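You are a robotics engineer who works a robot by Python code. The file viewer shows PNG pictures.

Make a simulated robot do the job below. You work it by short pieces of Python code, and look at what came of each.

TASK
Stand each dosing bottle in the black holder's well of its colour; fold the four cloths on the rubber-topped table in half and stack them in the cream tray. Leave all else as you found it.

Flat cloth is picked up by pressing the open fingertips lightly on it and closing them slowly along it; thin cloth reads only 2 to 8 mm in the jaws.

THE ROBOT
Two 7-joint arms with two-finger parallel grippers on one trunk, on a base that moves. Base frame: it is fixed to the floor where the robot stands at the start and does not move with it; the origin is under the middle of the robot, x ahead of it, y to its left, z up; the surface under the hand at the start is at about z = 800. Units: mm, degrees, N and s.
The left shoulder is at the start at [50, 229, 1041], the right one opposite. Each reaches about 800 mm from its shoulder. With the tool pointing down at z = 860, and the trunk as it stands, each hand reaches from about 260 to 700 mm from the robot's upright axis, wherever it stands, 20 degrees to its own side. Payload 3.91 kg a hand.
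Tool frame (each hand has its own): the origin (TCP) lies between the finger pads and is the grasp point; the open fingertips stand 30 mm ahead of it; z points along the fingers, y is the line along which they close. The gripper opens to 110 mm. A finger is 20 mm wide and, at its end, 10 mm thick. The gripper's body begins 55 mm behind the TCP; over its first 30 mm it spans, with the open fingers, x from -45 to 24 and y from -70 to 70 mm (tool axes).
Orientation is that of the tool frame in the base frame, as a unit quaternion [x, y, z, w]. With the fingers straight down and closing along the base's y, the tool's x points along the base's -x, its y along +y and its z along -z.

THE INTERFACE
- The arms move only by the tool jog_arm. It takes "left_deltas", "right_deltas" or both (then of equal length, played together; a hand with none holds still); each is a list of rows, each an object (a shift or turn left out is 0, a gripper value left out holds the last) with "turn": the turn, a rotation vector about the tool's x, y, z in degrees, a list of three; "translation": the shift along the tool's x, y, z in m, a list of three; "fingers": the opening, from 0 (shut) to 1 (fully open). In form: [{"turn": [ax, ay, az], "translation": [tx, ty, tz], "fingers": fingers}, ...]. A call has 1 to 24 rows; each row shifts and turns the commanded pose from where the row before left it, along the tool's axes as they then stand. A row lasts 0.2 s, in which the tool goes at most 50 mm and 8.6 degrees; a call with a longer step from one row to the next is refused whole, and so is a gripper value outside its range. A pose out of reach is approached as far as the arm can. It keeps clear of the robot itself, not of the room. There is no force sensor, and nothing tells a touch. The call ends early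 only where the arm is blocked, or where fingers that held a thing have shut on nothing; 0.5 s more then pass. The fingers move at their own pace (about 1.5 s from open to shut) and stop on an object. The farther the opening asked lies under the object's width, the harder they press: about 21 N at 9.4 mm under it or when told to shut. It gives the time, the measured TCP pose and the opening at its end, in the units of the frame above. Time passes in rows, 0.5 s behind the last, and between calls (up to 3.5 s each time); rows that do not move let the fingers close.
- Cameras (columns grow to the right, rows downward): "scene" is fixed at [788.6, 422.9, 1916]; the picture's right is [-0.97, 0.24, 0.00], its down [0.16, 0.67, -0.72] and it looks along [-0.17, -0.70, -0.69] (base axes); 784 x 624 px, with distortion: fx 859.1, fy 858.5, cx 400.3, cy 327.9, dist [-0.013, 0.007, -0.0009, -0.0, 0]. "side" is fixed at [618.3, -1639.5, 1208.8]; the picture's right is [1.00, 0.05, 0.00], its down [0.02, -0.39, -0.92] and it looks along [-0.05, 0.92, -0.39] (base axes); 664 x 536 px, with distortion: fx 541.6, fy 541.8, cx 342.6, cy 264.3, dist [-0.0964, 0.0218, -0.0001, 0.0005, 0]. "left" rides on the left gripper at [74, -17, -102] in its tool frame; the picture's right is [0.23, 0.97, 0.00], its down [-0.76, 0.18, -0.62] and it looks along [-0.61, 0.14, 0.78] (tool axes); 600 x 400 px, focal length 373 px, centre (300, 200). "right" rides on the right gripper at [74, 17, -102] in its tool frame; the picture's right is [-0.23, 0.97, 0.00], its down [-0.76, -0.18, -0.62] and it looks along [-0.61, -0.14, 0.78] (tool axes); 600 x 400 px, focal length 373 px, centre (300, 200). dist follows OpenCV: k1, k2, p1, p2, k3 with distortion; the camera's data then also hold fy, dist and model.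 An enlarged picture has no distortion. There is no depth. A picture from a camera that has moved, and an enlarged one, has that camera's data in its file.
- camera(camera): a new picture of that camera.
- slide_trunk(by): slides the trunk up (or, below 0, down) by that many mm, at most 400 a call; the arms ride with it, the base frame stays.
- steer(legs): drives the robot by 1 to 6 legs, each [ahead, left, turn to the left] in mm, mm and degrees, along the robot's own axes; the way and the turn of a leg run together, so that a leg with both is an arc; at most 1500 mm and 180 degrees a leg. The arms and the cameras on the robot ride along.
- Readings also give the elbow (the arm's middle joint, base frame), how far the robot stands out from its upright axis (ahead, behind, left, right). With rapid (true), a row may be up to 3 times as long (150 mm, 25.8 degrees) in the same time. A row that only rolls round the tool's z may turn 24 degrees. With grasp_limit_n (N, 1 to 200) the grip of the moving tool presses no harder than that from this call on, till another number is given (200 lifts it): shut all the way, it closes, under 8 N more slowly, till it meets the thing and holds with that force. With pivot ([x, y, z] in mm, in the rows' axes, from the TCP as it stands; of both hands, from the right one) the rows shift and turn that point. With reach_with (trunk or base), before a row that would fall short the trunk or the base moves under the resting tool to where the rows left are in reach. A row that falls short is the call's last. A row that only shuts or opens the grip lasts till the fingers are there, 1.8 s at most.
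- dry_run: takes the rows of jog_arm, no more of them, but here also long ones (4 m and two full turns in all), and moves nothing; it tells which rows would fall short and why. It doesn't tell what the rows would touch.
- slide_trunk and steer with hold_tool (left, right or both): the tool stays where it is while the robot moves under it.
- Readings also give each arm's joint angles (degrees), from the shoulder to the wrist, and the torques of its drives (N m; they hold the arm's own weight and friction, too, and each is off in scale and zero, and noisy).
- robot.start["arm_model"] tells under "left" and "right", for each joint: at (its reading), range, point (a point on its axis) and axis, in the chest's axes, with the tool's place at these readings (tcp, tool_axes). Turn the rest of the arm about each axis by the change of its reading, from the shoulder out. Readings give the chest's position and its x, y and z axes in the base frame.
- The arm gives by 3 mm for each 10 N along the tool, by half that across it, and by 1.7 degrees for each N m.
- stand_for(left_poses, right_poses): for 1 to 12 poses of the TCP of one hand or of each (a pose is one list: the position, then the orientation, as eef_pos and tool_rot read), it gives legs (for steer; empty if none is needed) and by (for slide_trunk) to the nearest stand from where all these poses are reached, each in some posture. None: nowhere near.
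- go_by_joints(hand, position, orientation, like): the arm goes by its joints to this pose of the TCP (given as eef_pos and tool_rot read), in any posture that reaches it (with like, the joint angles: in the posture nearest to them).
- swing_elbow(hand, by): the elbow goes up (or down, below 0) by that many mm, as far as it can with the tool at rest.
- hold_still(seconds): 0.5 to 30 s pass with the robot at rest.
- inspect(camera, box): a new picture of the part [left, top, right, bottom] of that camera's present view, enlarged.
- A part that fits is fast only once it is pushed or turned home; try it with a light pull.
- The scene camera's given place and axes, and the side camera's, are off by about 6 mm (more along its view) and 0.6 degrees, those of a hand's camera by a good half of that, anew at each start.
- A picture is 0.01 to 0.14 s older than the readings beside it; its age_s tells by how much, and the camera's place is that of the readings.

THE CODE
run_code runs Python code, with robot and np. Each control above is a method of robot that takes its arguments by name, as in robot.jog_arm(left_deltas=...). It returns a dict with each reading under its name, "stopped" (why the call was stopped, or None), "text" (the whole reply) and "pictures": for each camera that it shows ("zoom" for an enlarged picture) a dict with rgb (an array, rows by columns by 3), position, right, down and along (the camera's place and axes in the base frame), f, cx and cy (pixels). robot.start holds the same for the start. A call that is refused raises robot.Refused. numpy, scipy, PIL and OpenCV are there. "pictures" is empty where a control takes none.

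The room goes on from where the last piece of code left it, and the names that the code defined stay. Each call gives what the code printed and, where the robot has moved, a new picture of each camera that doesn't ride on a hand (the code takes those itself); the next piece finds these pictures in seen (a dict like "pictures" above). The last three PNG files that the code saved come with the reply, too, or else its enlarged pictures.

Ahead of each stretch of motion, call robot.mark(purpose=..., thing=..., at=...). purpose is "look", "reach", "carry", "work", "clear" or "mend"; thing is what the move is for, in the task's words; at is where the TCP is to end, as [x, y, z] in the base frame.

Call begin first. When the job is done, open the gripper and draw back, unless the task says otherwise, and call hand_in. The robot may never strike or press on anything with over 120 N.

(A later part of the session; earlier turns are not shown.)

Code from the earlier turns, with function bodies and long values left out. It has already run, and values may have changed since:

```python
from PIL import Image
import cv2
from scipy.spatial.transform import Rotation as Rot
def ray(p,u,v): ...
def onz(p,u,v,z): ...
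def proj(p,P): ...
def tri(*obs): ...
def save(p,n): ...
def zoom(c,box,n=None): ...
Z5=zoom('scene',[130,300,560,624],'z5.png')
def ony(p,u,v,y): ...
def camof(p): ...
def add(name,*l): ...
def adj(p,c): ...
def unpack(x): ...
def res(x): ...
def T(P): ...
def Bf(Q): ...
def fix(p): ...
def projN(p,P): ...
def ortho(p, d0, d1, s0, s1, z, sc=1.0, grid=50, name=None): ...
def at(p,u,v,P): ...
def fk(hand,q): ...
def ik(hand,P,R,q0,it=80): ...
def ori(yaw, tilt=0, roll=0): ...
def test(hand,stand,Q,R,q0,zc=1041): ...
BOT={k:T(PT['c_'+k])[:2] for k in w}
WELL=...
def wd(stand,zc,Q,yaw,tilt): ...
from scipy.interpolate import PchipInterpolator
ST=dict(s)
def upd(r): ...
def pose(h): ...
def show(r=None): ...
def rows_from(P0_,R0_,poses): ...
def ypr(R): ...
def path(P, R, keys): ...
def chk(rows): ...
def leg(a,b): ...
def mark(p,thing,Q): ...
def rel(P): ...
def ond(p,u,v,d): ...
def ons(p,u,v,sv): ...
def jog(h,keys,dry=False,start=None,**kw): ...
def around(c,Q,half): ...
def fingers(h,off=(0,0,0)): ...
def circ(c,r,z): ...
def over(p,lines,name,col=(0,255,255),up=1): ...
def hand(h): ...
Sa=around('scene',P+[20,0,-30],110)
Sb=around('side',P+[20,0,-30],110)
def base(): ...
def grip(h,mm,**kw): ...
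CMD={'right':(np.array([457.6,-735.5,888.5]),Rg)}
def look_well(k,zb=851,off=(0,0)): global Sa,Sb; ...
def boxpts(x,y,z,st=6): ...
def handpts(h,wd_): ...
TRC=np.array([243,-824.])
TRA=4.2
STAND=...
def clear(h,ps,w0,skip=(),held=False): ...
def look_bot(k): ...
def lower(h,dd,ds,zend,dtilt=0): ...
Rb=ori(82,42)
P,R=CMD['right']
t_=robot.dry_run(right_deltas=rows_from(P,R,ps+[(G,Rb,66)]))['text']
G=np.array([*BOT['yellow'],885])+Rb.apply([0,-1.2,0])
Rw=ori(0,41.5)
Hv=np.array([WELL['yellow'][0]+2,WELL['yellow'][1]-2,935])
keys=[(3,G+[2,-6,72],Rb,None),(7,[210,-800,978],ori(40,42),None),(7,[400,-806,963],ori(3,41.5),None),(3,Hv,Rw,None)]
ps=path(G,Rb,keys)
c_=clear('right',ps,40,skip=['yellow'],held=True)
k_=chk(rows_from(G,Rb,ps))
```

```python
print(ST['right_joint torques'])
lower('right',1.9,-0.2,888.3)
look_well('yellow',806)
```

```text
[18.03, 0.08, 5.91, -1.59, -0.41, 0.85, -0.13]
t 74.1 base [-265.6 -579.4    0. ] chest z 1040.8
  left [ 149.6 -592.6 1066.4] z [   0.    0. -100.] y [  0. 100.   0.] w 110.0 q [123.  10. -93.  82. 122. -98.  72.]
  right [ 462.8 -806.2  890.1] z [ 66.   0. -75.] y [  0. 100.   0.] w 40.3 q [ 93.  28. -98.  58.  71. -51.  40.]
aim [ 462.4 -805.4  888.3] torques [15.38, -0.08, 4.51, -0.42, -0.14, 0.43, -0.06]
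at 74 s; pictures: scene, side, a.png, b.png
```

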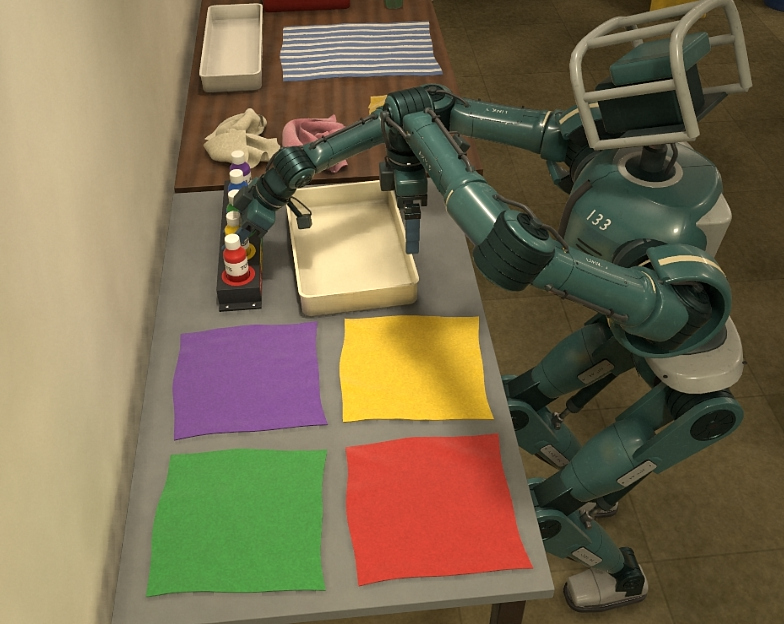

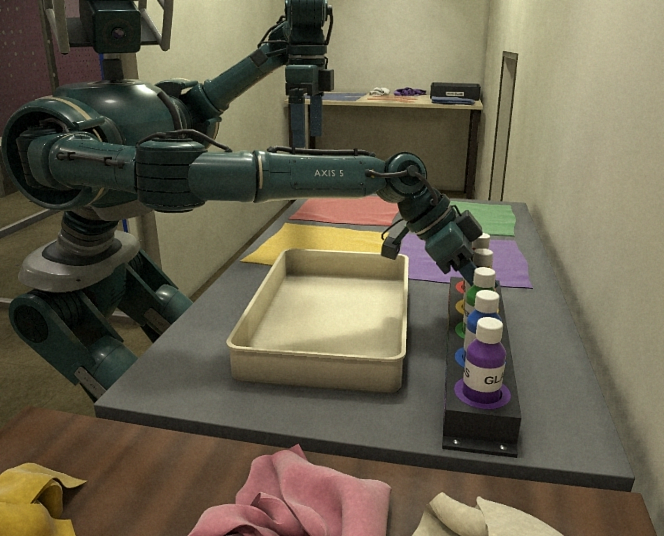

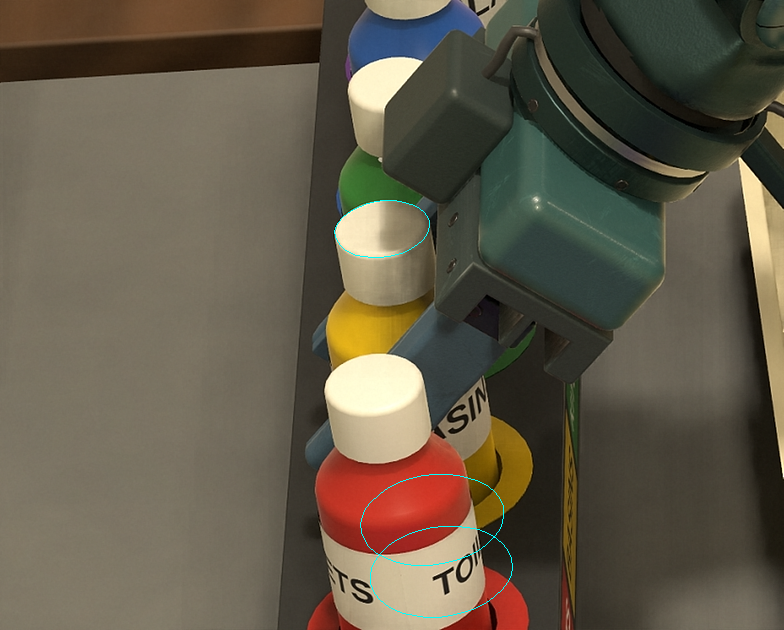

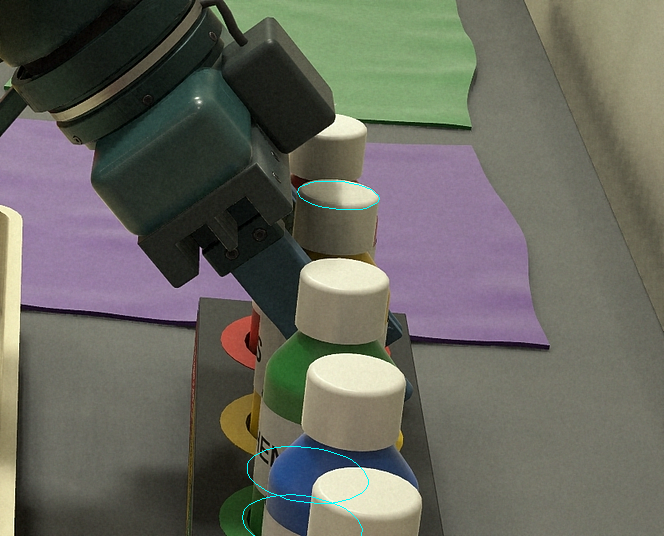

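```python
STAND['yellow']=(*WELL['yellow'],932.5)
im,dd_,ss_=ortho(fix(Z5),-10,610,-660,-60,803.5,2)
hsv=cv2.cvtColor(im,cv2.COLOR_RGB2HSV).astype(int);Hh,Sv,Vv=hsv[...,0],hsv[...,1],hsv[...,2]
MASK={'yellow':(Hh>18)&(Hh<32)&(Sv>150)&(Vv>170),'red':((Hh<8)|(Hh>172))&(Sv>130),'green':(Hh>45)&(Hh<75)&(Sv>80),'purple':(Hh>125)&(Hh<165)&(Sv>60)}
CL={}
for k,m in MASK.items():
    n,lab,st,_=cv2.connectedComponentsWithStats(m.astype('u1'));m=lab==1+np.argmax(st[1:,4])
    ii,jj=np.nonzero(m);X=np.c_[dd_[ii],ss_[jj]];c=X.mean(0)
    best=None
    a=cv2.minAreaRect(X.astype('f4'))[2];a=(a+45)%90-45
    Rk=Rot.from_euler('z',a,degrees=True);Y=Rk.inv().apply(np.c_[X-c,np.zeros(len(X))])
    prof=[]
    for t in range(-110,111,20):
        q=Y[np.abs(Y[:,1]-t)<1,0];prof.append((t,(q.min()+q.max())/2,q.max()-q.min()))
    prof=np.array(prof);sl,ic=np.polyfit(prof[:,0],prof[:,1],1)
    q=Y[np.abs(Y[:,0])<1,1]
    print(k,'centre',c,'angle',round(a,1),'midline',prof[:,1],'len',prof[:,2].mean().round(),'slope',np.degrees(sl).round(1),'lateral',q.min().round(),q.max().round())
    CL[k]=(c+Rk.apply([ic,(q.min()+q.max())/2*.5,0])[:2],a-np.degrees(sl))
print(CL)
def duo(c,hd,z,lean=0,half=82):
    Rh=Rot.from_euler('z',hd,degrees=True);Rl=Rh*Rot.from_euler('y',-lean,degrees=True)
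    out={}
    for h,sg in(('left',1),('right',-1)):
        R=Rl*ori(-90*sg);tip=np.r_[c,z]+Rh.apply([0,sg*half,0]);out[h]=(tip-R.apply([0,0,30]),R)
    return out   # z is the height of the fingertips
qL=[100,30,-85,90,90,-90,0];qRr=[100,30,-85,90,90,-90,0]
def tst(stand,name,du,zc=1041):
    for h,q0 in(('left',qL),('right',qRr)): print(name,h,test(h,stand,*du[h],q0,zc)[1])
def intray(x): return TRC+Rot.from_euler('z',TRA,degrees=True).apply([x,0,0])[:2]
tst((-265,-579,0),'yellow',duo(*CL['yellow'],801))
tst((-265,-579,0),'yellow up',duo(*CL['yellow'],975))
TS=(-225,-760,0)
tst(TS,'tray start',duo(intray(85),TRA,975));tst(TS,'tray end',duo(intray(-32),TRA,820,30))
tst((-140,-530,0),'purple',duo(*CL['purple'],801));tst((-140,-530,0),'purple up',duo(*CL['purple'],975))
tst((-110,-370,12),'green',duo(*CL['green'],801));tst((-110,-370,12),'green up',duo(*CL['green'],975))
tst((-260,-350,0),'red',duo(*CL['red'],801))
```

```text
yellow centre [ 150.1 -502.2] angle -4.7 midline [-1.9 -1.3 -0.1  1.7  2.3  2.7  2.6  2.   1.6 -0.3 -1.9 -3.8] len 248.0 slope -0.3 lateral -128.0 124.0
red centre [ 155.2 -212.2] angle 0.5 midline [-2.3 -1.7 -0.3  0.9  2.3  2.7  2.6  2.3  1.2 -0.1 -1.7 -3.6] len 249.0 slope -0.1 lateral -129.0 125.0
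green centre [ 444.8 -217.6] angle -3.8 midline [-2.1 -1.3 -0.   1.4  2.4  2.6  2.5  2.   1.1 -0.2 -2.  -4.1] len 249.0 slope -0.3 lateral -129.0 125.0
purple centre [ 440.2 -506.6] angle 1.4 midline [-2.4 -1.9  0.1  1.1  2.1  2.8  2.6  2.3  1.3  0.  -1.7 -4. ] len 248.0 slope -0.2 lateral -129.0 125.0
{'yellow': (array([ 150.3, -503.1]), np.float64(-4.3721978243667)), 'red': (array([ 155.4, -213.1]), np.float64(0.5784532030485442)), 'green': (array([ 445. , -218.6]), np.float64(-3.455435649446789)), 'purple': (array([ 440.4, -507.7]), np.float64(1.5566123024588483))}
yellow left e=0.0 margin=31 q=[ 94.  43. -98. 111.  91. -84. -27.] tcp=[ 422.  158. -210.] wrist=[422. 158. -20.] elbow=[290. 426.  13.]
yellow right e=0.0 margin=33 q=[ 95.  16. -99. 100.  93. -82.  -3.] tcp=[ 409.   -6. -210.] wrist=[409.  -6. -20.] elbow=[ 352. -298.   22.]
yellow up left e=0.0 margin=22 q=[ 122.   40. -101.  104.  115.  -93.  -32.] tcp=[422. 158. -36.] wrist=[422. 158. 154.] elbow=[265. 413. 127.]
yellow up right e=0.0 margin=24 q=[118.  15. -96.  93. 117. -91. -10.] tcp=[409.  -6. -36.] wrist=[409.  -6. 154.] elbow=[ 319. -292.  142.]
tray start left e=0.0 margin=18 q=[112.   5. -99.  55. 112. -97. -36.] tcp=[547.  24. -36.] wrist=[547.  24. 154.] elbow=[339. 238. 112.]
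tray start right e=0.0 margin=19 q=[ 113.   21. -103.   64.  111.  -96.  -53.] tcp=[ 559. -140.  -36.] wrist=[ 559. -140.  154.] elbow=[ 324. -322.  114.]
tray end left e=0.0 margin=27 q=[ 100.   16. -105.  117.   64.  -83.   20.] tcp=[ 415.   14. -195.] wrist=[320.   7. -30.] elbow=[349. 296.  49.]
tray end right e=0.0 margin=14 q=[ 88.  49. -94. 130.  55. -81.  -9.] tcp=[ 427. -149. -195.] wrist=[ 332. -156.  -30.] elbow=[ 269. -449.  -10.]
purple left e=0.0 margin=29 q=[ 91.  17. -95.  62.  93. -86. -44.] tcp=[ 578.  104. -210.] wrist=[578. 104. -20.] elbow=[352. 301.   2.]
purple right e=0.0 margin=29 q=[ 90.   9. -95.  55.  93. -86. -46.] tcp=[ 583.  -60. -210.] wrist=[583. -60. -20.] elbow=[ 359. -260.   -1.]
purple up left e=0.0 margin=17 q=[ 111.   13. -101.   53.  110.  -98.  -49.] tcp=[578. 104. -36.] wrist=[578. 104. 154.] elbow=[337. 278. 108.]
purple up right e=0.0 margin=16 q=[ 110.    5. -100.   44.  110.  -99.  -52.] tcp=[583. -60. -36.] wrist=[583. -60. 154.] elbow=[ 343. -234.  102.]
green left e=0.0 margin=29 q=[ 90.  15. -94.  55.  93. -86. -65.] tcp=[ 596.  112. -210.] wrist=[596. 112. -20.] elbow=[355. 290.  -2.]
green right e=0.0 margin=30 q=[ 91.  12. -96.  65.  93. -85. -21.] tcp=[ 552.  -46. -210.] wrist=[553. -46. -20.] elbow=[ 357. -274.    4.]
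green up left e=0.0 margin=16 q=[ 110.   10. -101.   45.  109.  -99.  -71.] tcp=[596. 112. -36.] wrist=[596. 112. 154.] elbow=[342. 263. 101.]
green up right e=0.0 margin=19 q=[ 112.    8. -100.   56.  112.  -96.  -27.] tcp=[552. -46. -36.] wrist=[553. -46. 154.] elbow=[ 339. -253.  113.]
red left e=0.0 margin=30 q=[ 93.  54. -97. 114.  89. -85. -29.] tcp=[ 415.  219. -210.] wrist=[415. 219. -20.] elbow=[248. 468.   7.]
red right e=0.0 margin=28 q=[ 94.   5. -98.  89.  94. -82.  -8.] tcp=[ 416.   55. -210.] wrist=[416.  55. -20.] elbow=[ 360. -238.   19.]
at 74 s; pictures: none, as the robot has not moved
```

```python
def path2(P,R,keys):
    # like path, but the orientation is blended through rotation vectors about the first key's frame
    ts=np.r_[0,np.cumsum([k[0] for k in keys])];Ps=np.array([P]+[k[1] for k in keys],float)
    Rm=Rot.concatenate([R]+[k[2] for k in keys]).mean()
    V=np.c_[Ps,np.array([(Rm.inv()*Rk).as_rotvec() for Rk in [R]+[k[2] for k in keys]])]
    f_=PchipInterpolator(np.r_[-1,ts,ts[-1]+1],np.vstack([V[0],V,V[-1]]))
    return [(f_(i)[:3],Rm*Rot.from_rotvec(f_(i)[3:]),keys[np.searchsorted(ts,i)-1][3]) for i in range(1,int(ts[-1])+1)]
def both(kl,kr,dry=False,cmd=(),w0=8,skip=(),raw=False,**kw):
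    rows={};pss={}
    for h,k in(('left',kl),('right',kr)):
        P,R=CMD[h] if h in cmd else pose(h)
        pss[h]=k if raw else path2(P,R,k);rows[h]=rows_from(P,R,pss[h])
    if dry:
        for h in rows: print(h,chk(rows[h]),clear(h,pss[h],ST[h+'_width'],skip))
        Xl=[R.apply(handpts('left',50))[::3]+P for P,R,g in pss['left']];Xr=[R.apply(handpts('right',50))[::3]+P for P,R,g in pss['right']]
        from scipy.spatial import cKDTree
        print('hands apart',round(min(cKDTree(a).query(b_)[0].min() for a,b_ in zip(Xl,Xr))))
        print(robot.dry_run(left_deltas=rows['left'],right_deltas=rows['right'])['text']);return
    r=upd(robot.jog_arm(left_deltas=rows['left'],right_deltas=rows['right'],**kw));show(r)
    for h in rows: CMD[h]=pss[h][-1][:2];print('  aim',h,CMD[h][0],'tq',ST[h+'_joint torques'])
    return r
OPEN=56
hv=duo(*CL['yellow'],816);hi=duo(*CL['yellow'],895)
P,R=CMD['right'];Pl,Rl=pose('left')
kr=[(4,P-R.apply([0,0,85]),R,53),(7,[275,-700,965],ori(42,22),OPEN),(7,hi['right'][0]+[8,-4,0],ori(82,2),OPEN),(5,*hv['right'],OPEN)]
kl=[(9,[155,-470,1010],ori(-48),OPEN),(9,hi['left'][0],ori(-91),OPEN),(5,*hv['left'],OPEN)]
both(kl,kr,dry=True,cmd=['right'],skip=['yellow'])
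```

```text
left (23, np.float64(20.6), np.float64(7.1)) {}
right (23, np.float64(30.8), np.float64(8.8)) {'red': 6, 'green': 3, 'tray': 46, 'holder': 24}
hands apart 74
every row is in reach
at 74 s; pictures: scene, side
```

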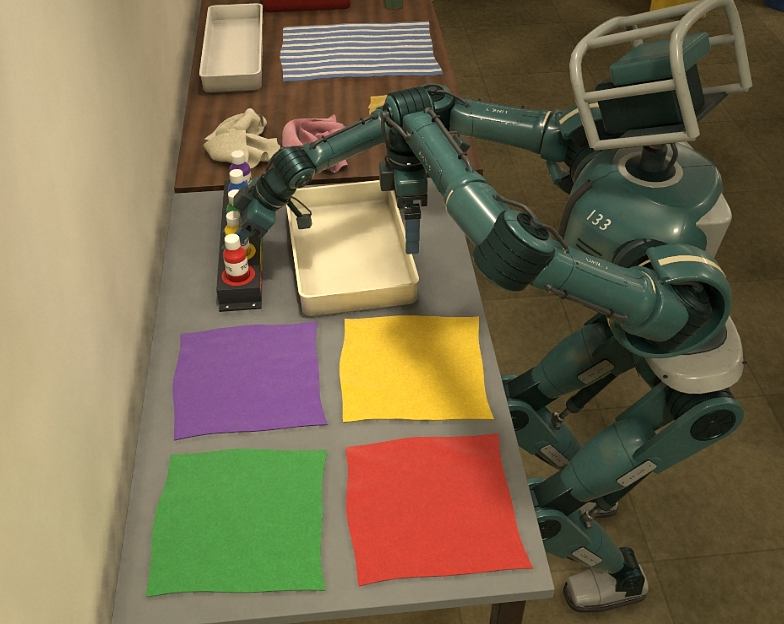

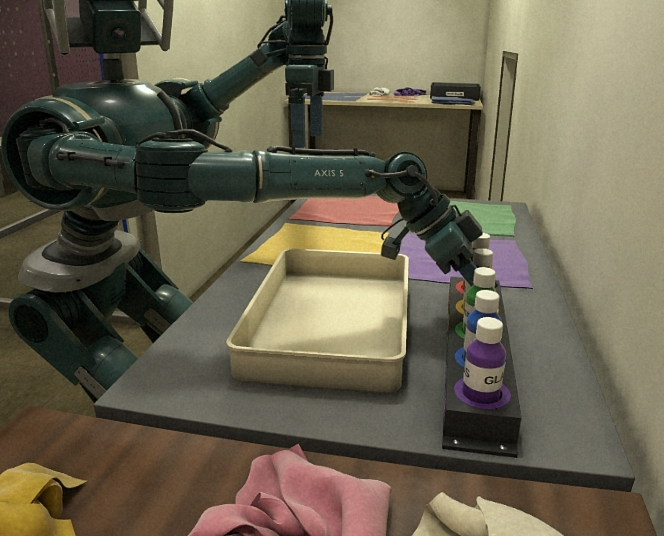

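```python
kr=[(4,P-R.apply([0,0,85]),R,53),(8,[275,-700,965],ori(44,22),OPEN),(7,hi['right'][0]+[8,-4,0],ori(82,2),OPEN),(5,*hv['right'],OPEN)]
kl=[(9,[155,-470,1010],ori(-48),OPEN),(10,hi['left'][0],ori(-91),OPEN),(5,*hv['left'],OPEN)]
k_=chk(rows_from(P,R,path2(P,R,kr)));print(k_);assert k_[2]<8.55
mark('clear','yellow dosing bottle',kr[0][1])
grip('right',53)
mark('reach','yellow cloth',duo(*CL['yellow'],801)['right'][0])
both(kl,kr,cmd=['right'],grasp_limit_n=200)
def look_duo(hands=True,half=150):
    c=(pose('left')[0]+pose('right')[0])/2-[0,0,15]
    L=fingers('left')+fingers('right')
    global Sa,Sb,HL,HR
    Sa=around('scene',c,half+40);Sb=around('side',c,half-40)
    over(Sa,L,'a.png');over(Sb,L,'b.png')
    HL,HR=hand('left'),hand('right')
    Image.fromarray(np.hstack([HL['rgb'][::-1,::-1],HR['rgb'][::-1,::-1]])).save('c.png')
look_duo()
```

```text
(24, np.float64(30.9), np.float64(7.9))
grip 53.2 None
t 79.9 base [-265.2 -579.4    0. ] chest z 1041.1
  left [ 157.1 -420.9  845.7] z [  -0.    0. -100.] y [100.  -7.  -0.] w 55.7 q [ 94.  43. -96. 111.  92. -86. -27.]
  right [ 143.3 -585.6  845.4] z [  -0.   -0. -100.] y [-100.    7.    0.] w 56.3 q [  98.   16. -100.  100.   97.  -81.   -4.]
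  aim left [ 156.6 -421.3  846. ] tq [12.85, 0.22, 6.37, 0.27, 0.09, 0.02, 0.12]
  aim right [ 144.1 -584.8  846. ] tq [13.76, 0.43, 5.71, -0.65, 0.05, 0.15, -0.03]
at 80 s; pictures: scene, side, a.png, b.png, c.png
```

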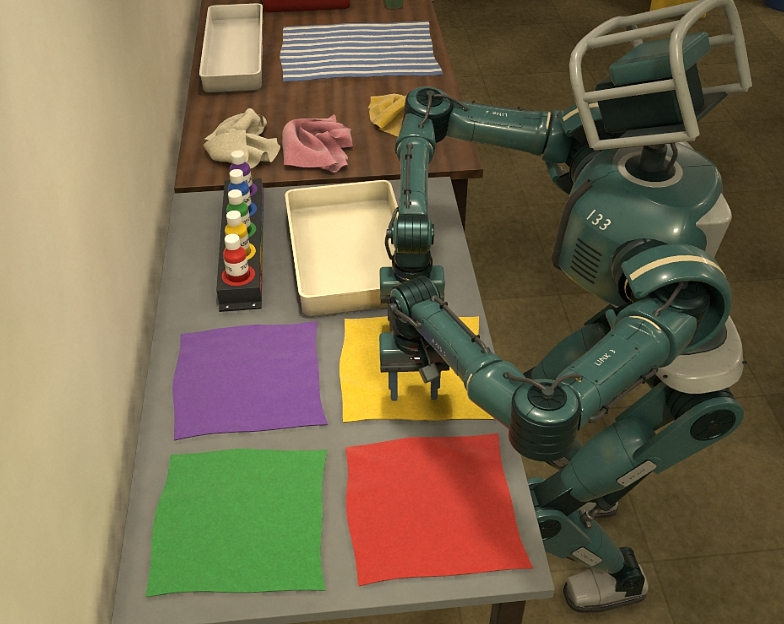

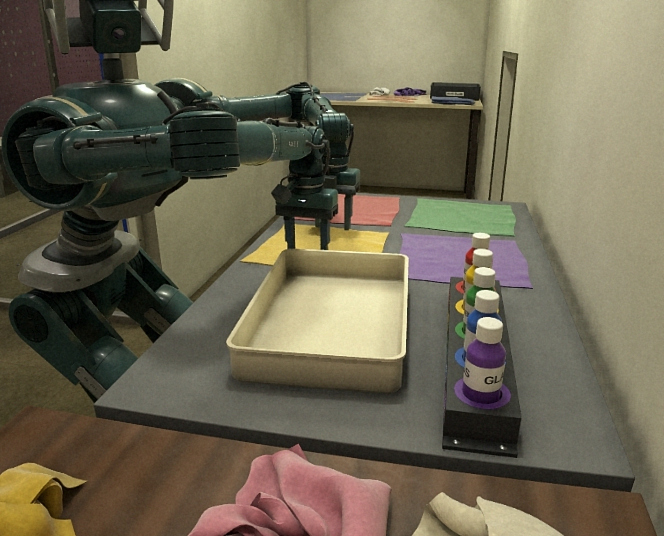

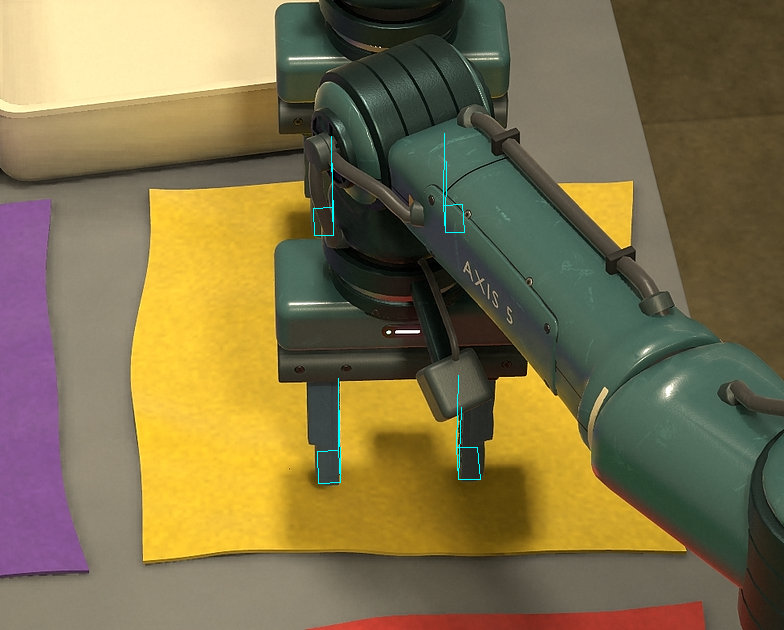

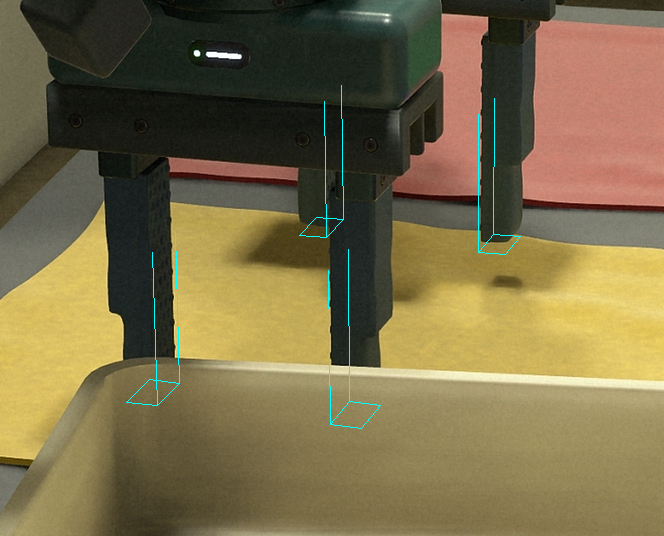

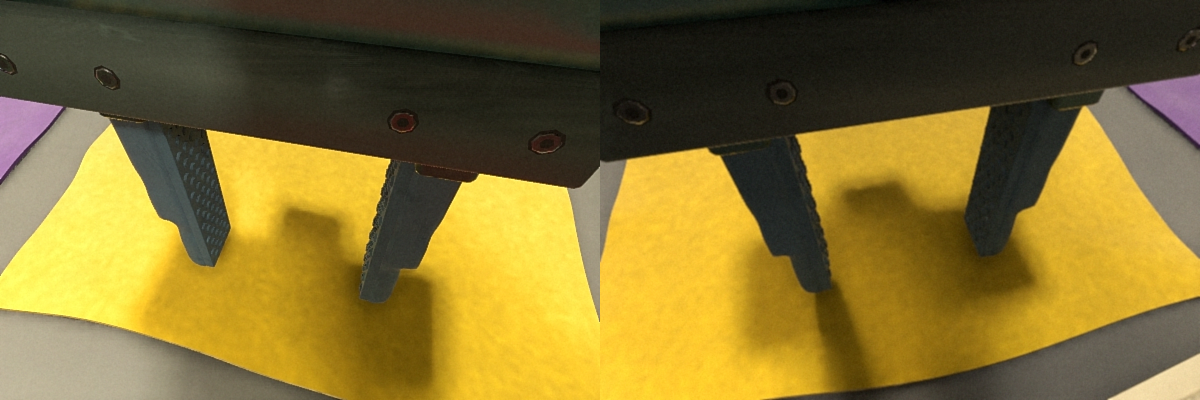

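```python
def handpts(h,wd_):
    o=wd_/2;cy=17 if h=='right' else -17
    L=[boxpts((-10,10),(o,o+10),(0,30),4),boxpts((-10,10),(-o-10,-o),(0,30),4),boxpts((-11,11),(o,o+16),(-55,0)),boxpts((-11,11),(-o-16,-o),(-55,0)),
       boxpts((-24,24),(-max(60,o+16),max(60,o+16)),(-110,-55)),boxpts((-45,-24),(-25,25),(-100,-55)),boxpts((-45,45),(-48,48),(-200,-110),10),boxpts((60,98),(cy-22,cy+22),(-126,-88))]
    return np.vstack(L)
DZ={'left':-3.3,'right':-0.5}
pz=duo(*CL['yellow'],801.5)
mark('reach','yellow cloth',pz['right'][0])
both(*[[(4,pz[h][0]+[0,0,DZ[h]],pz[h][1],None)] for h in('left','right')])
look_duo()
```

```text
t 81.0 base [-266.  -579.5    0. ] chest z 1040.8
  left [ 156.4 -422.2  831.8] z [   1.   -0. -100.] y [100.  -8.   1.] w 55.7 q [ 93.  43. -97. 111.  90. -84. -27.]
  right [ 144.2 -585.2  834.4] z [  -0.    1. -100.] y [-100.    7.    0.] w 56.3 q [  98.   16. -102.  100.   96.  -79.   -4.]
  aim left [ 156.6 -421.3  828.2] tq [10.26, -0.61, 4.41, -0.07, 0.0, 0.04, -0.04]
  aim right [ 144.1 -584.8  831. ] tq [11.71, -0.12, 3.83, -1.23, 0.0, 0.06, -0.15]
at 81 s; pictures: scene, side, a.png, b.png, c.png
```

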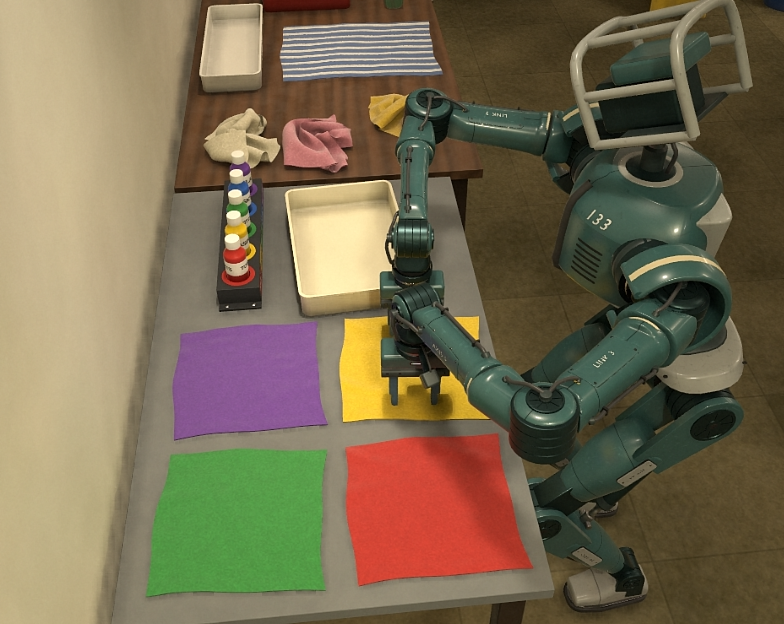

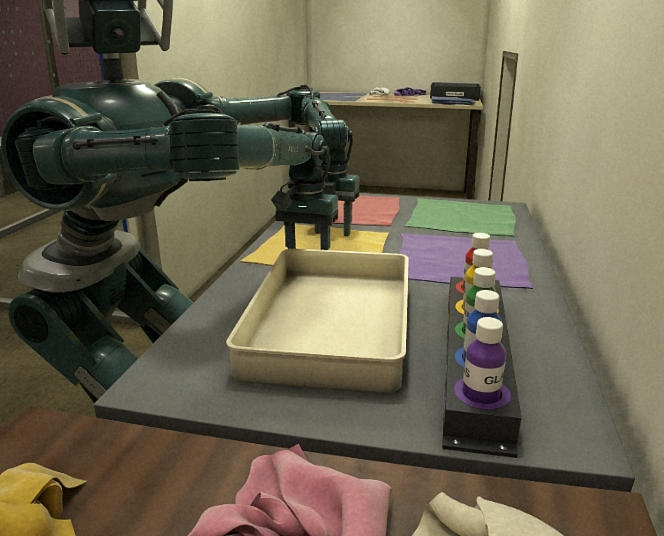

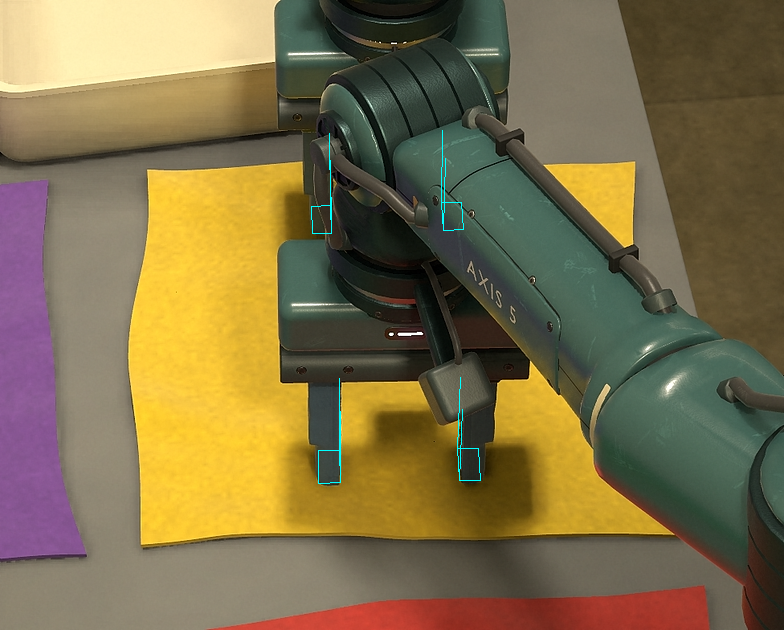

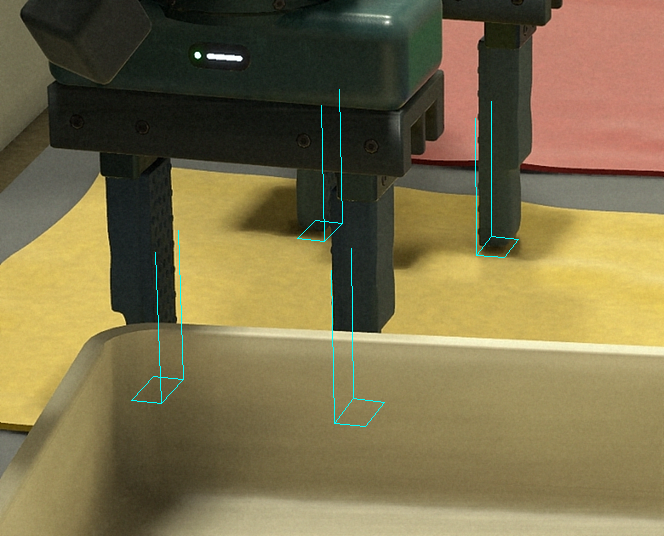

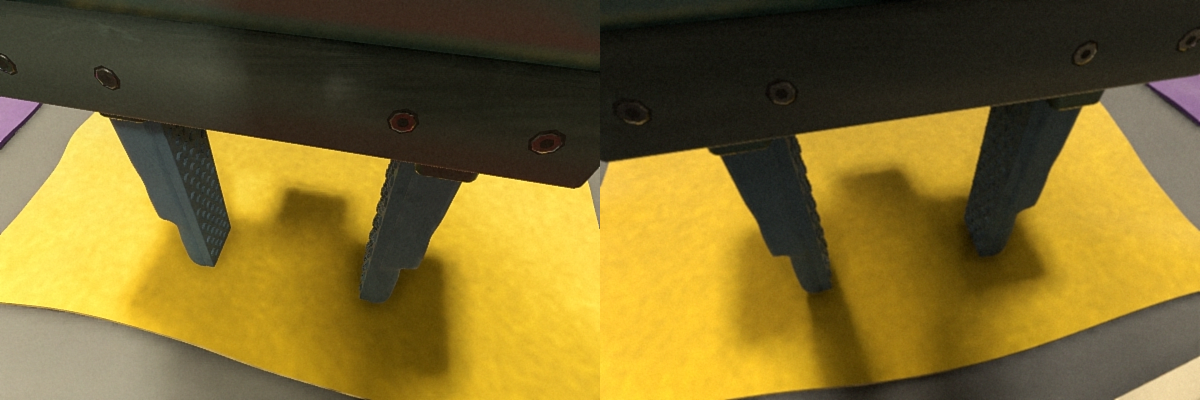

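```python
def pinch(w0=OPEN):
    ws=list(np.arange(w0-4.5,9,-4.5))+[5,0,0]
    rows=[{'fingers':float(a/110)} for a in ws]
    r=upd(robot.jog_arm(left_deltas=rows,right_deltas=rows));show(r);print([ST[h+'_joint torques'] for h in('left','right')])
mark('work','yellow cloth',pz['right'][0])
pinch()
look_duo()
```

```text
t 90.8 base [-266.2 -579.4    0. ] chest z 1040.5
  left [ 155.2 -422.   831.4] z [   0.   -1. -100.] y [100.  -8.   0.] w 6.4 q [ 93.  43. -97. 111.  90. -84. -27.]
  right [ 143.3 -584.3  834.4] z [   0.    1. -100.] y [-100.    8.   -0.] w 7.3 q [  98.   16. -102.  100.   96.  -79.   -3.]
[[11.2, 0.27, 4.26, -0.28, -0.47, 0.03, 0.04], [12.11, 1.04, 3.54, -1.11, -0.22, -0.23, -0.07]]
at 91 s; pictures: scene, side, a.png, b.png, c.png
```

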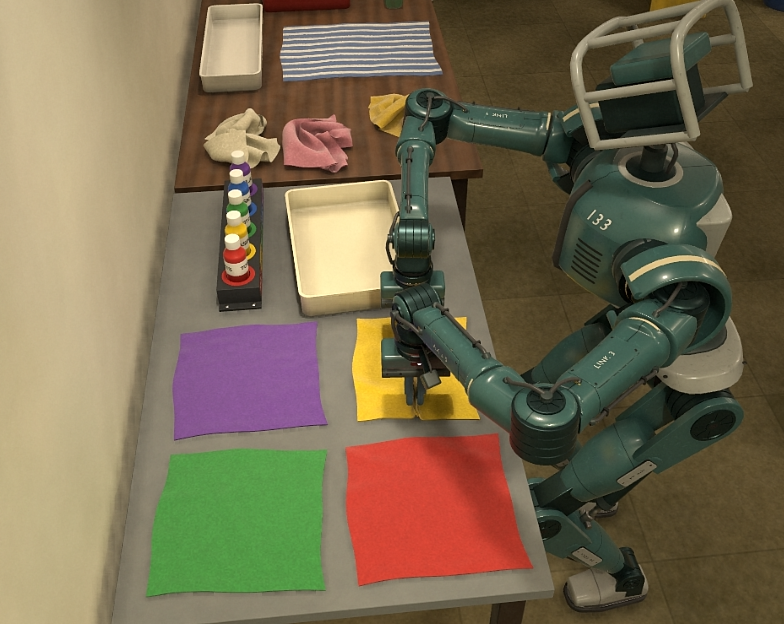

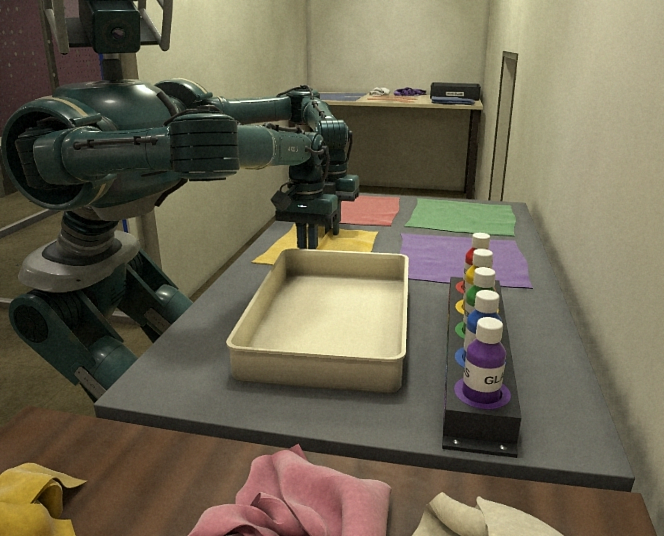

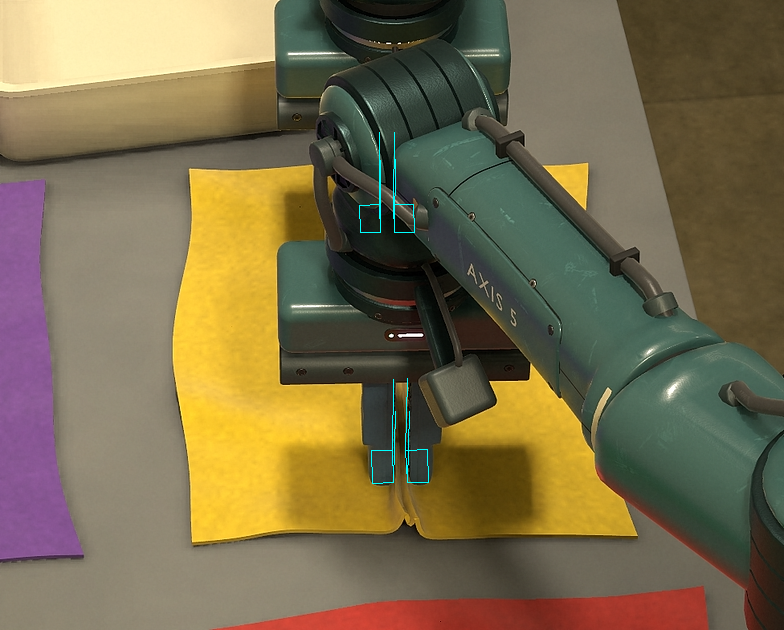

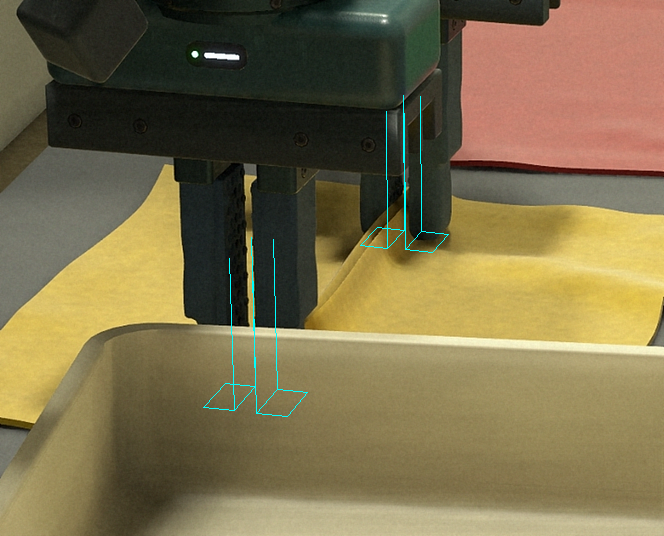

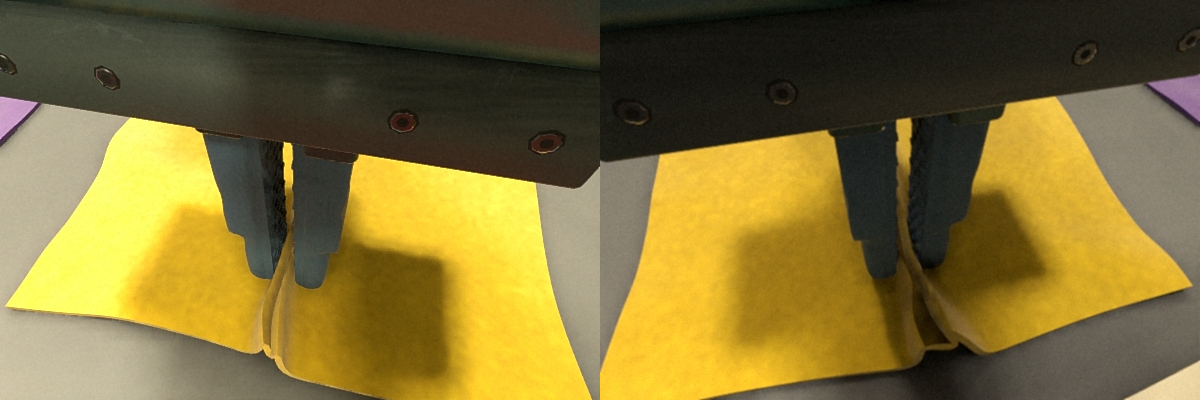

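```python
def keys2(lst):
    # lst: (rows, centre, heading, tip height, lean, opening)
    K={'left':[],'right':[]}
    for n,c,hd,z,ln,g in lst:
        du=duo(np.array(c,float),hd,z,ln)
        for h in K: K[h].append((n,du[h][0]+[0,0,DZ[h]],du[h][1],g))
    return K['left'],K['right']
b=base();c0,h0=CL['yellow']
cc_=intray(85)-np.array(TS[:2])+b[:2]
lst=[(5,c0,h0,890,0,None),(4,c0+[20,-6],h0+1.5,972,0,None),(7,cc_,TRA,982,0,None)]
both(*keys2(lst),dry=True,cmd=['left','right'])
mark('work','yellow cloth',keys2(lst)[1][-1][1])
both(*keys2(lst),cmd=['left','right'])
def look_hang(dz=-70,half=130):
    c=(pose('left')[0]+pose('right')[0])/2+[0,0,dz]
    global Sa,Sb,HL,HR
    Sa=around('scene',c,half+50);Sb=around('side',c,half)
    save(Sa,'a.png');save(Sb,'b.png')
    HL,HR=hand('left'),hand('right')
    Image.fromarray(np.hstack([HL['rgb'][::-1,::-1],HR['rgb'][::-1,::-1]])).save('c.png')
look_hang()
```

```text
left (16, np.float64(34.0), np.float64(1.4)) {}
right (16, np.float64(36.5), np.float64(1.4)) {'tray': 53}
hands apart 74
every row is in reach
t 94.4 base [-265.2 -579.4    0. ] chest z 1040.8
  left [ 279.6 -556.2 1009.2] z [   0.   -0. -100.] y [100.   7.   0.] w 6.2 q [ 107.    6.  -89.   55.  103. -102.  -35.]
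  right [ 291.9 -719.7 1011.9] z [   0.    0. -100.] y [-100.   -7.   -0.] w 5.0 q [ 109.   22.  -92.   64.  104. -102.  -51.]
  aim left [ 280.6 -555.4 1008.7] tq [16.65, 2.36, 3.87, -1.15, -0.28, -0.24, 0.12]
  aim right [ 292.6 -719.  1011.5] tq [16.33, 0.86, 4.32, -1.53, -0.3, -0.03, -0.1]
at 95 s; pictures: scene, side, a.png, b.png, c.png
```

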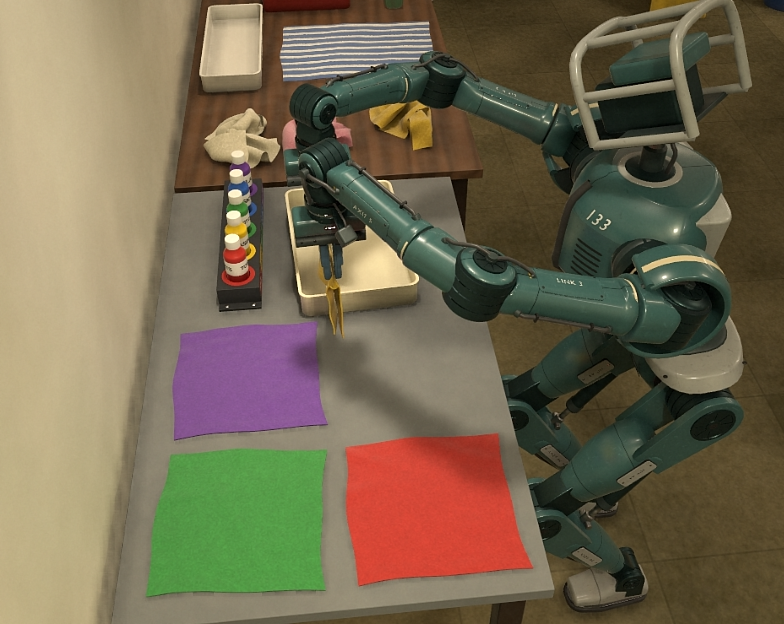

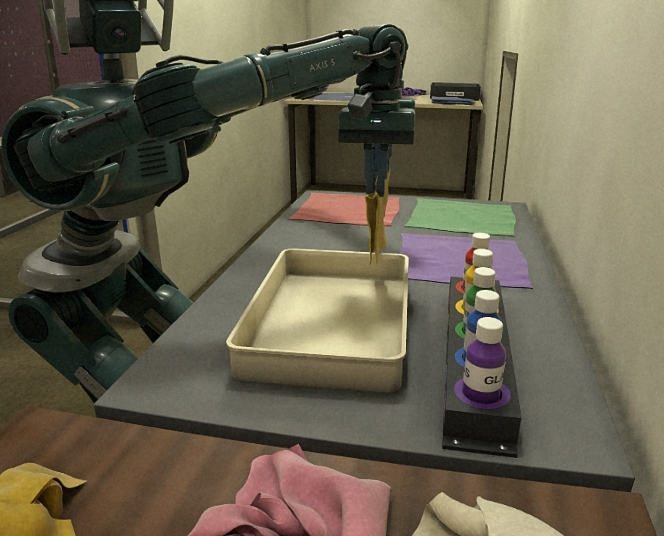

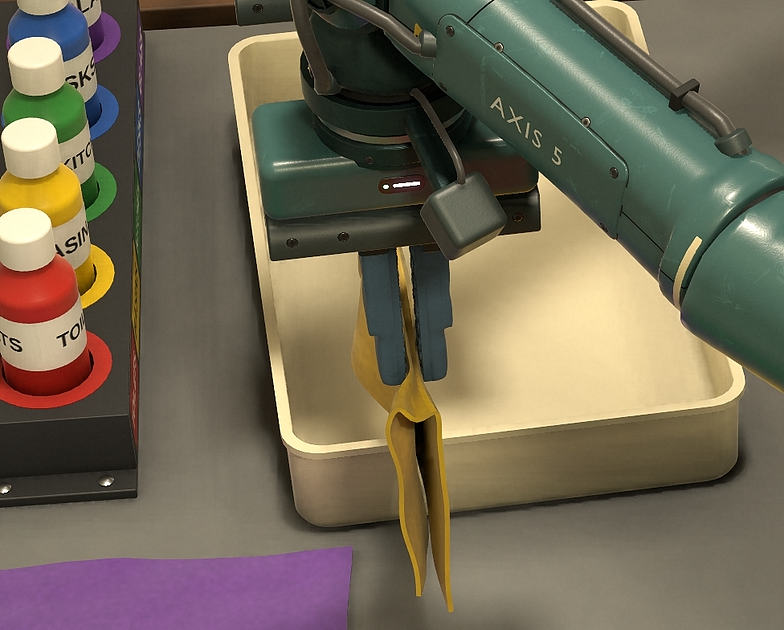

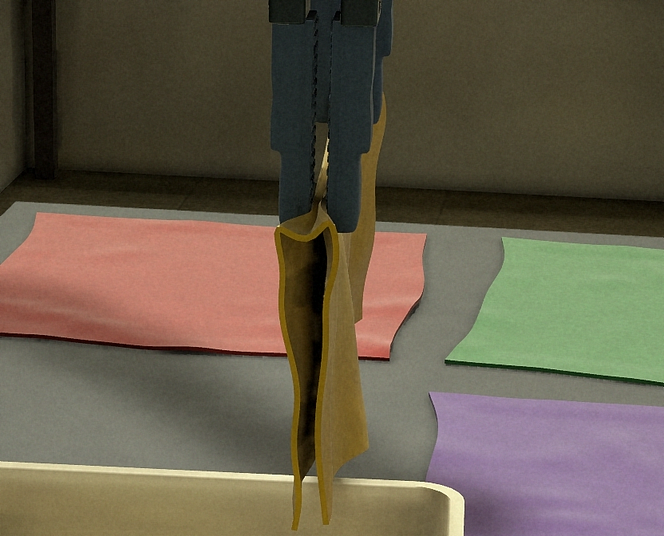

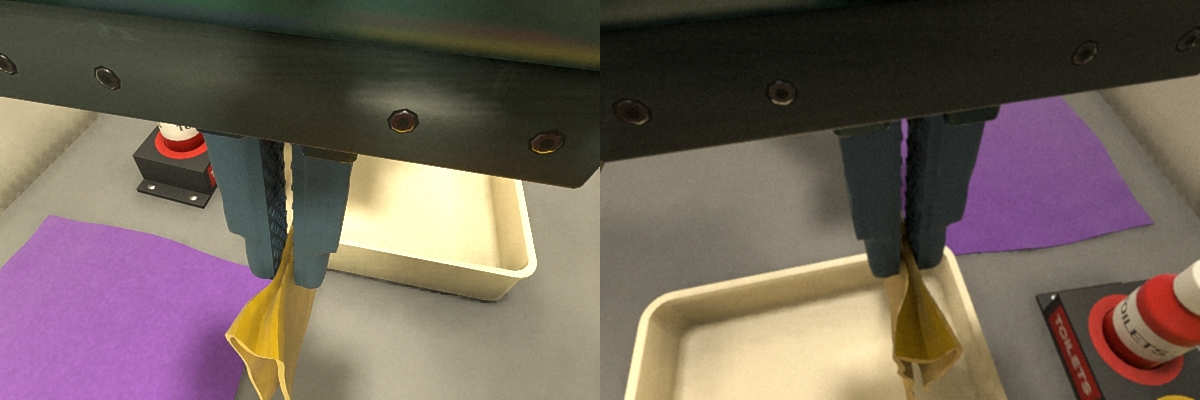

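```python
show()
print('right edge bottom',ons(Sb,294,529,-762),ons(Sb,326,524,-762),'top',ons(Sb,280,228,-762))
print('left edge bottom',ons(Sa,418,596,-514),ons(Sa,451,611,-514))
mark('carry','yellow cloth',duo(intray(-32),TRA,820,30)['right'][0])
r=upd(robot.steer(legs=[leg(base(),TS)]));show(r)
look_hang()
```

```text
t 94.4 base [-265.2 -579.4    0. ] chest z 1040.8
  left [ 279.6 -556.2 1009.2] z [   0.   -0. -100.] y [100.   7.   0.] w 6.2 q [ 107.    6.  -89.   55.  103. -102.  -35.]
  right [ 291.9 -719.7 1011.9] z [   0.    0. -100.] y [-100.   -7.   -0.] w 5.0 q [ 109.   22.  -92.   64.  104. -102.  -51.]
right edge bottom [ 290.7 -762.   882.3] [ 302.  -762.   885.2] top [ 283.5 -762.   992.1]
left edge bottom [ 283.7 -514.   882.7] [ 269.6 -514.   871.9]
t 97.3 base [-224.6 -758.7    0. ] chest z 1040.7
  left [ 319.9 -734.9 1009.5] z [   0.   -0. -100.] y [100.   7.   0.] w 6.2 q [ 107.    6.  -89.   56.  103. -102.  -35.]
  right [ 333.1 -898.5 1012.2] z [   0.    0. -100.] y [-100.   -7.   -0.] w 5.0 q [ 109.   22.  -92.   64.  104. -102.  -51.]
at 98 s; pictures: scene, side, a.png, b.png, c.png
```

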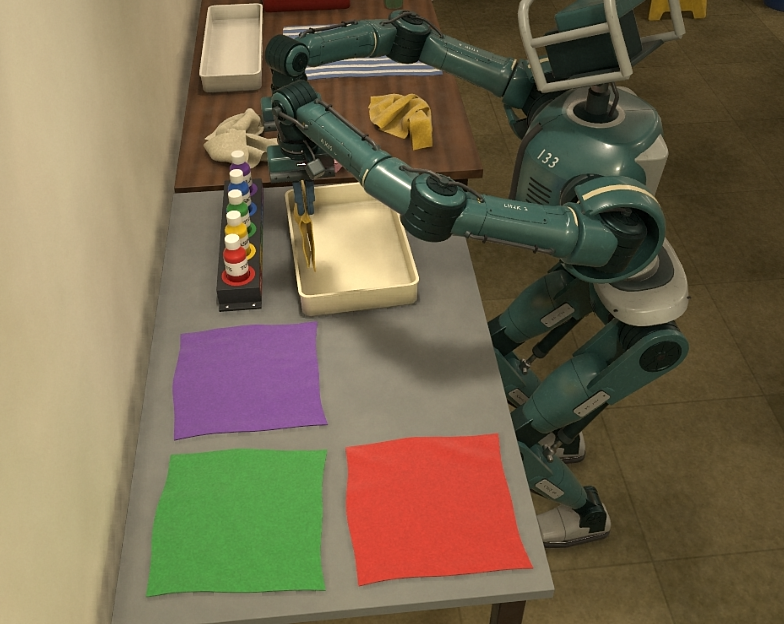

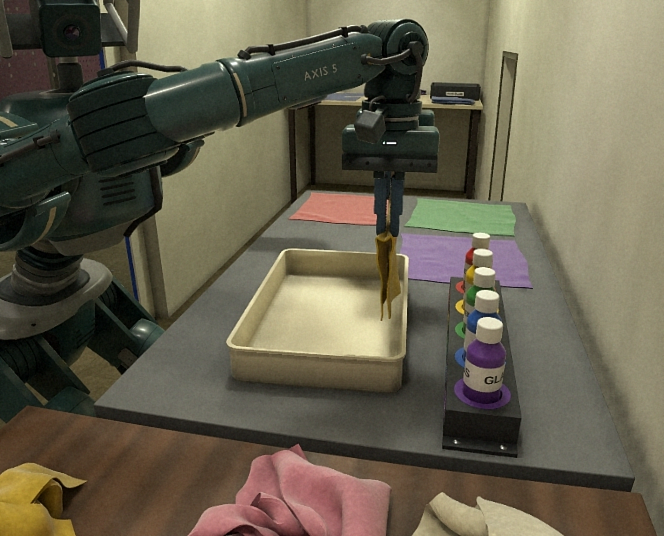

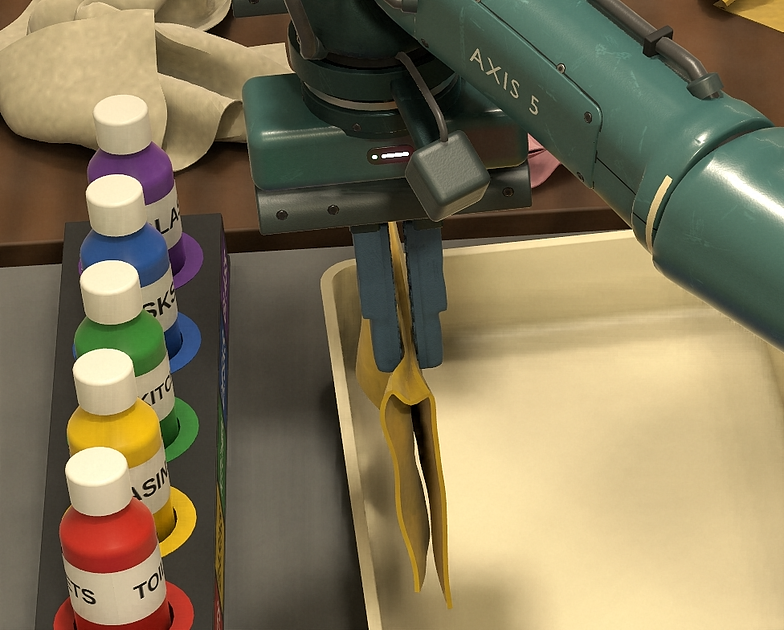

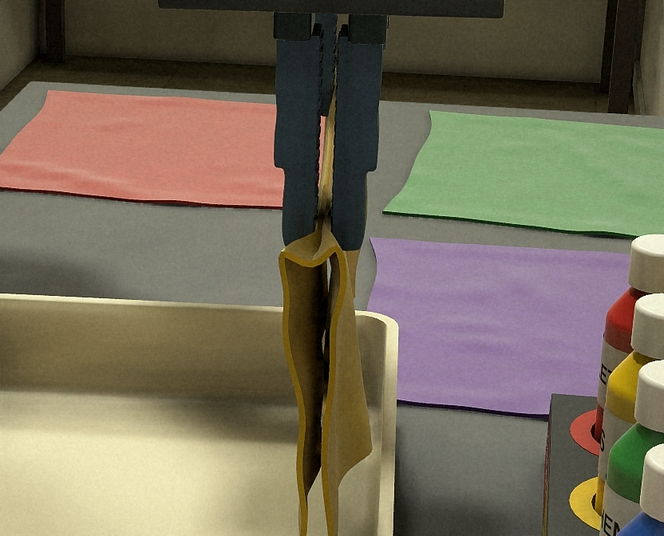

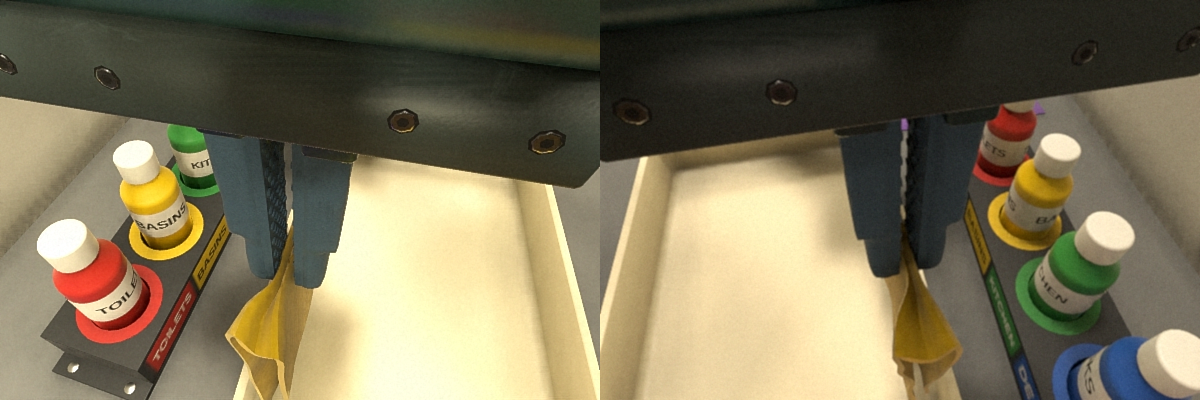

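```python
def lay(floor,xe=-40,L=103):
    return [(5,intray(79),TRA,floor+L+7,0,None),(2,intray(63),TRA,floor+L-14,4,None),(3,intray(22),TRA,floor+54,14,None),(3,intray(xe+20),TRA,floor+26,24,None),(3,intray(xe),TRA,floor+14,28,None)]
lst=lay(805)
both(*keys2(lst),dry=True)
both(*keys2(lst))
def look_tray():
    global Sa,Sb,HL,HR
    Sa=around('scene',[*TRC,830],190);Sb=around('side',[*TRC,830],160)
    save(Sa,'a.png');save(Sb,'b.png')
    HL,HR=hand('left'),hand('right')
    Image.fromarray(np.hstack([HL['rgb'][::-1,::-1],HR['rgb'][::-1,::-1]])).save('c.png')
look_tray()
```

```text
left (16, np.float64(20.5), np.float64(3.7)) {'tray': 15}
right (16, np.float64(20.5), np.float64(3.7)) {'tray': 17}
hands apart 74
every row is in reach
t 101.7 base [-224.7 -759.1    0. ] chest z 1040.4
  left [ 183.4 -746.7  842.4] z [ 47.   3. -88.] y [88.  6. 47.] w 5.9 q [ 100.   16. -104.  118.   65.  -84.   19.]
  right [ 194.5 -910.3  845.1] z [ 47.   3. -88.] y [-88.  -7. -47.] w 5.0 q [  97.   48. -104.  131.   60.  -76.   -6.]
  aim left [ 183.1 -746.2  842.2] tq [13.78, 0.89, 5.77, -0.64, -0.36, -0.2, -0.02]
  aim right [ 195.1 -909.7  845. ] tq [11.44, -0.83, 5.41, -0.66, -0.36, 0.08, -0.15]
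at 102 s; pictures: scene, side, a.png, b.png, c.png
```

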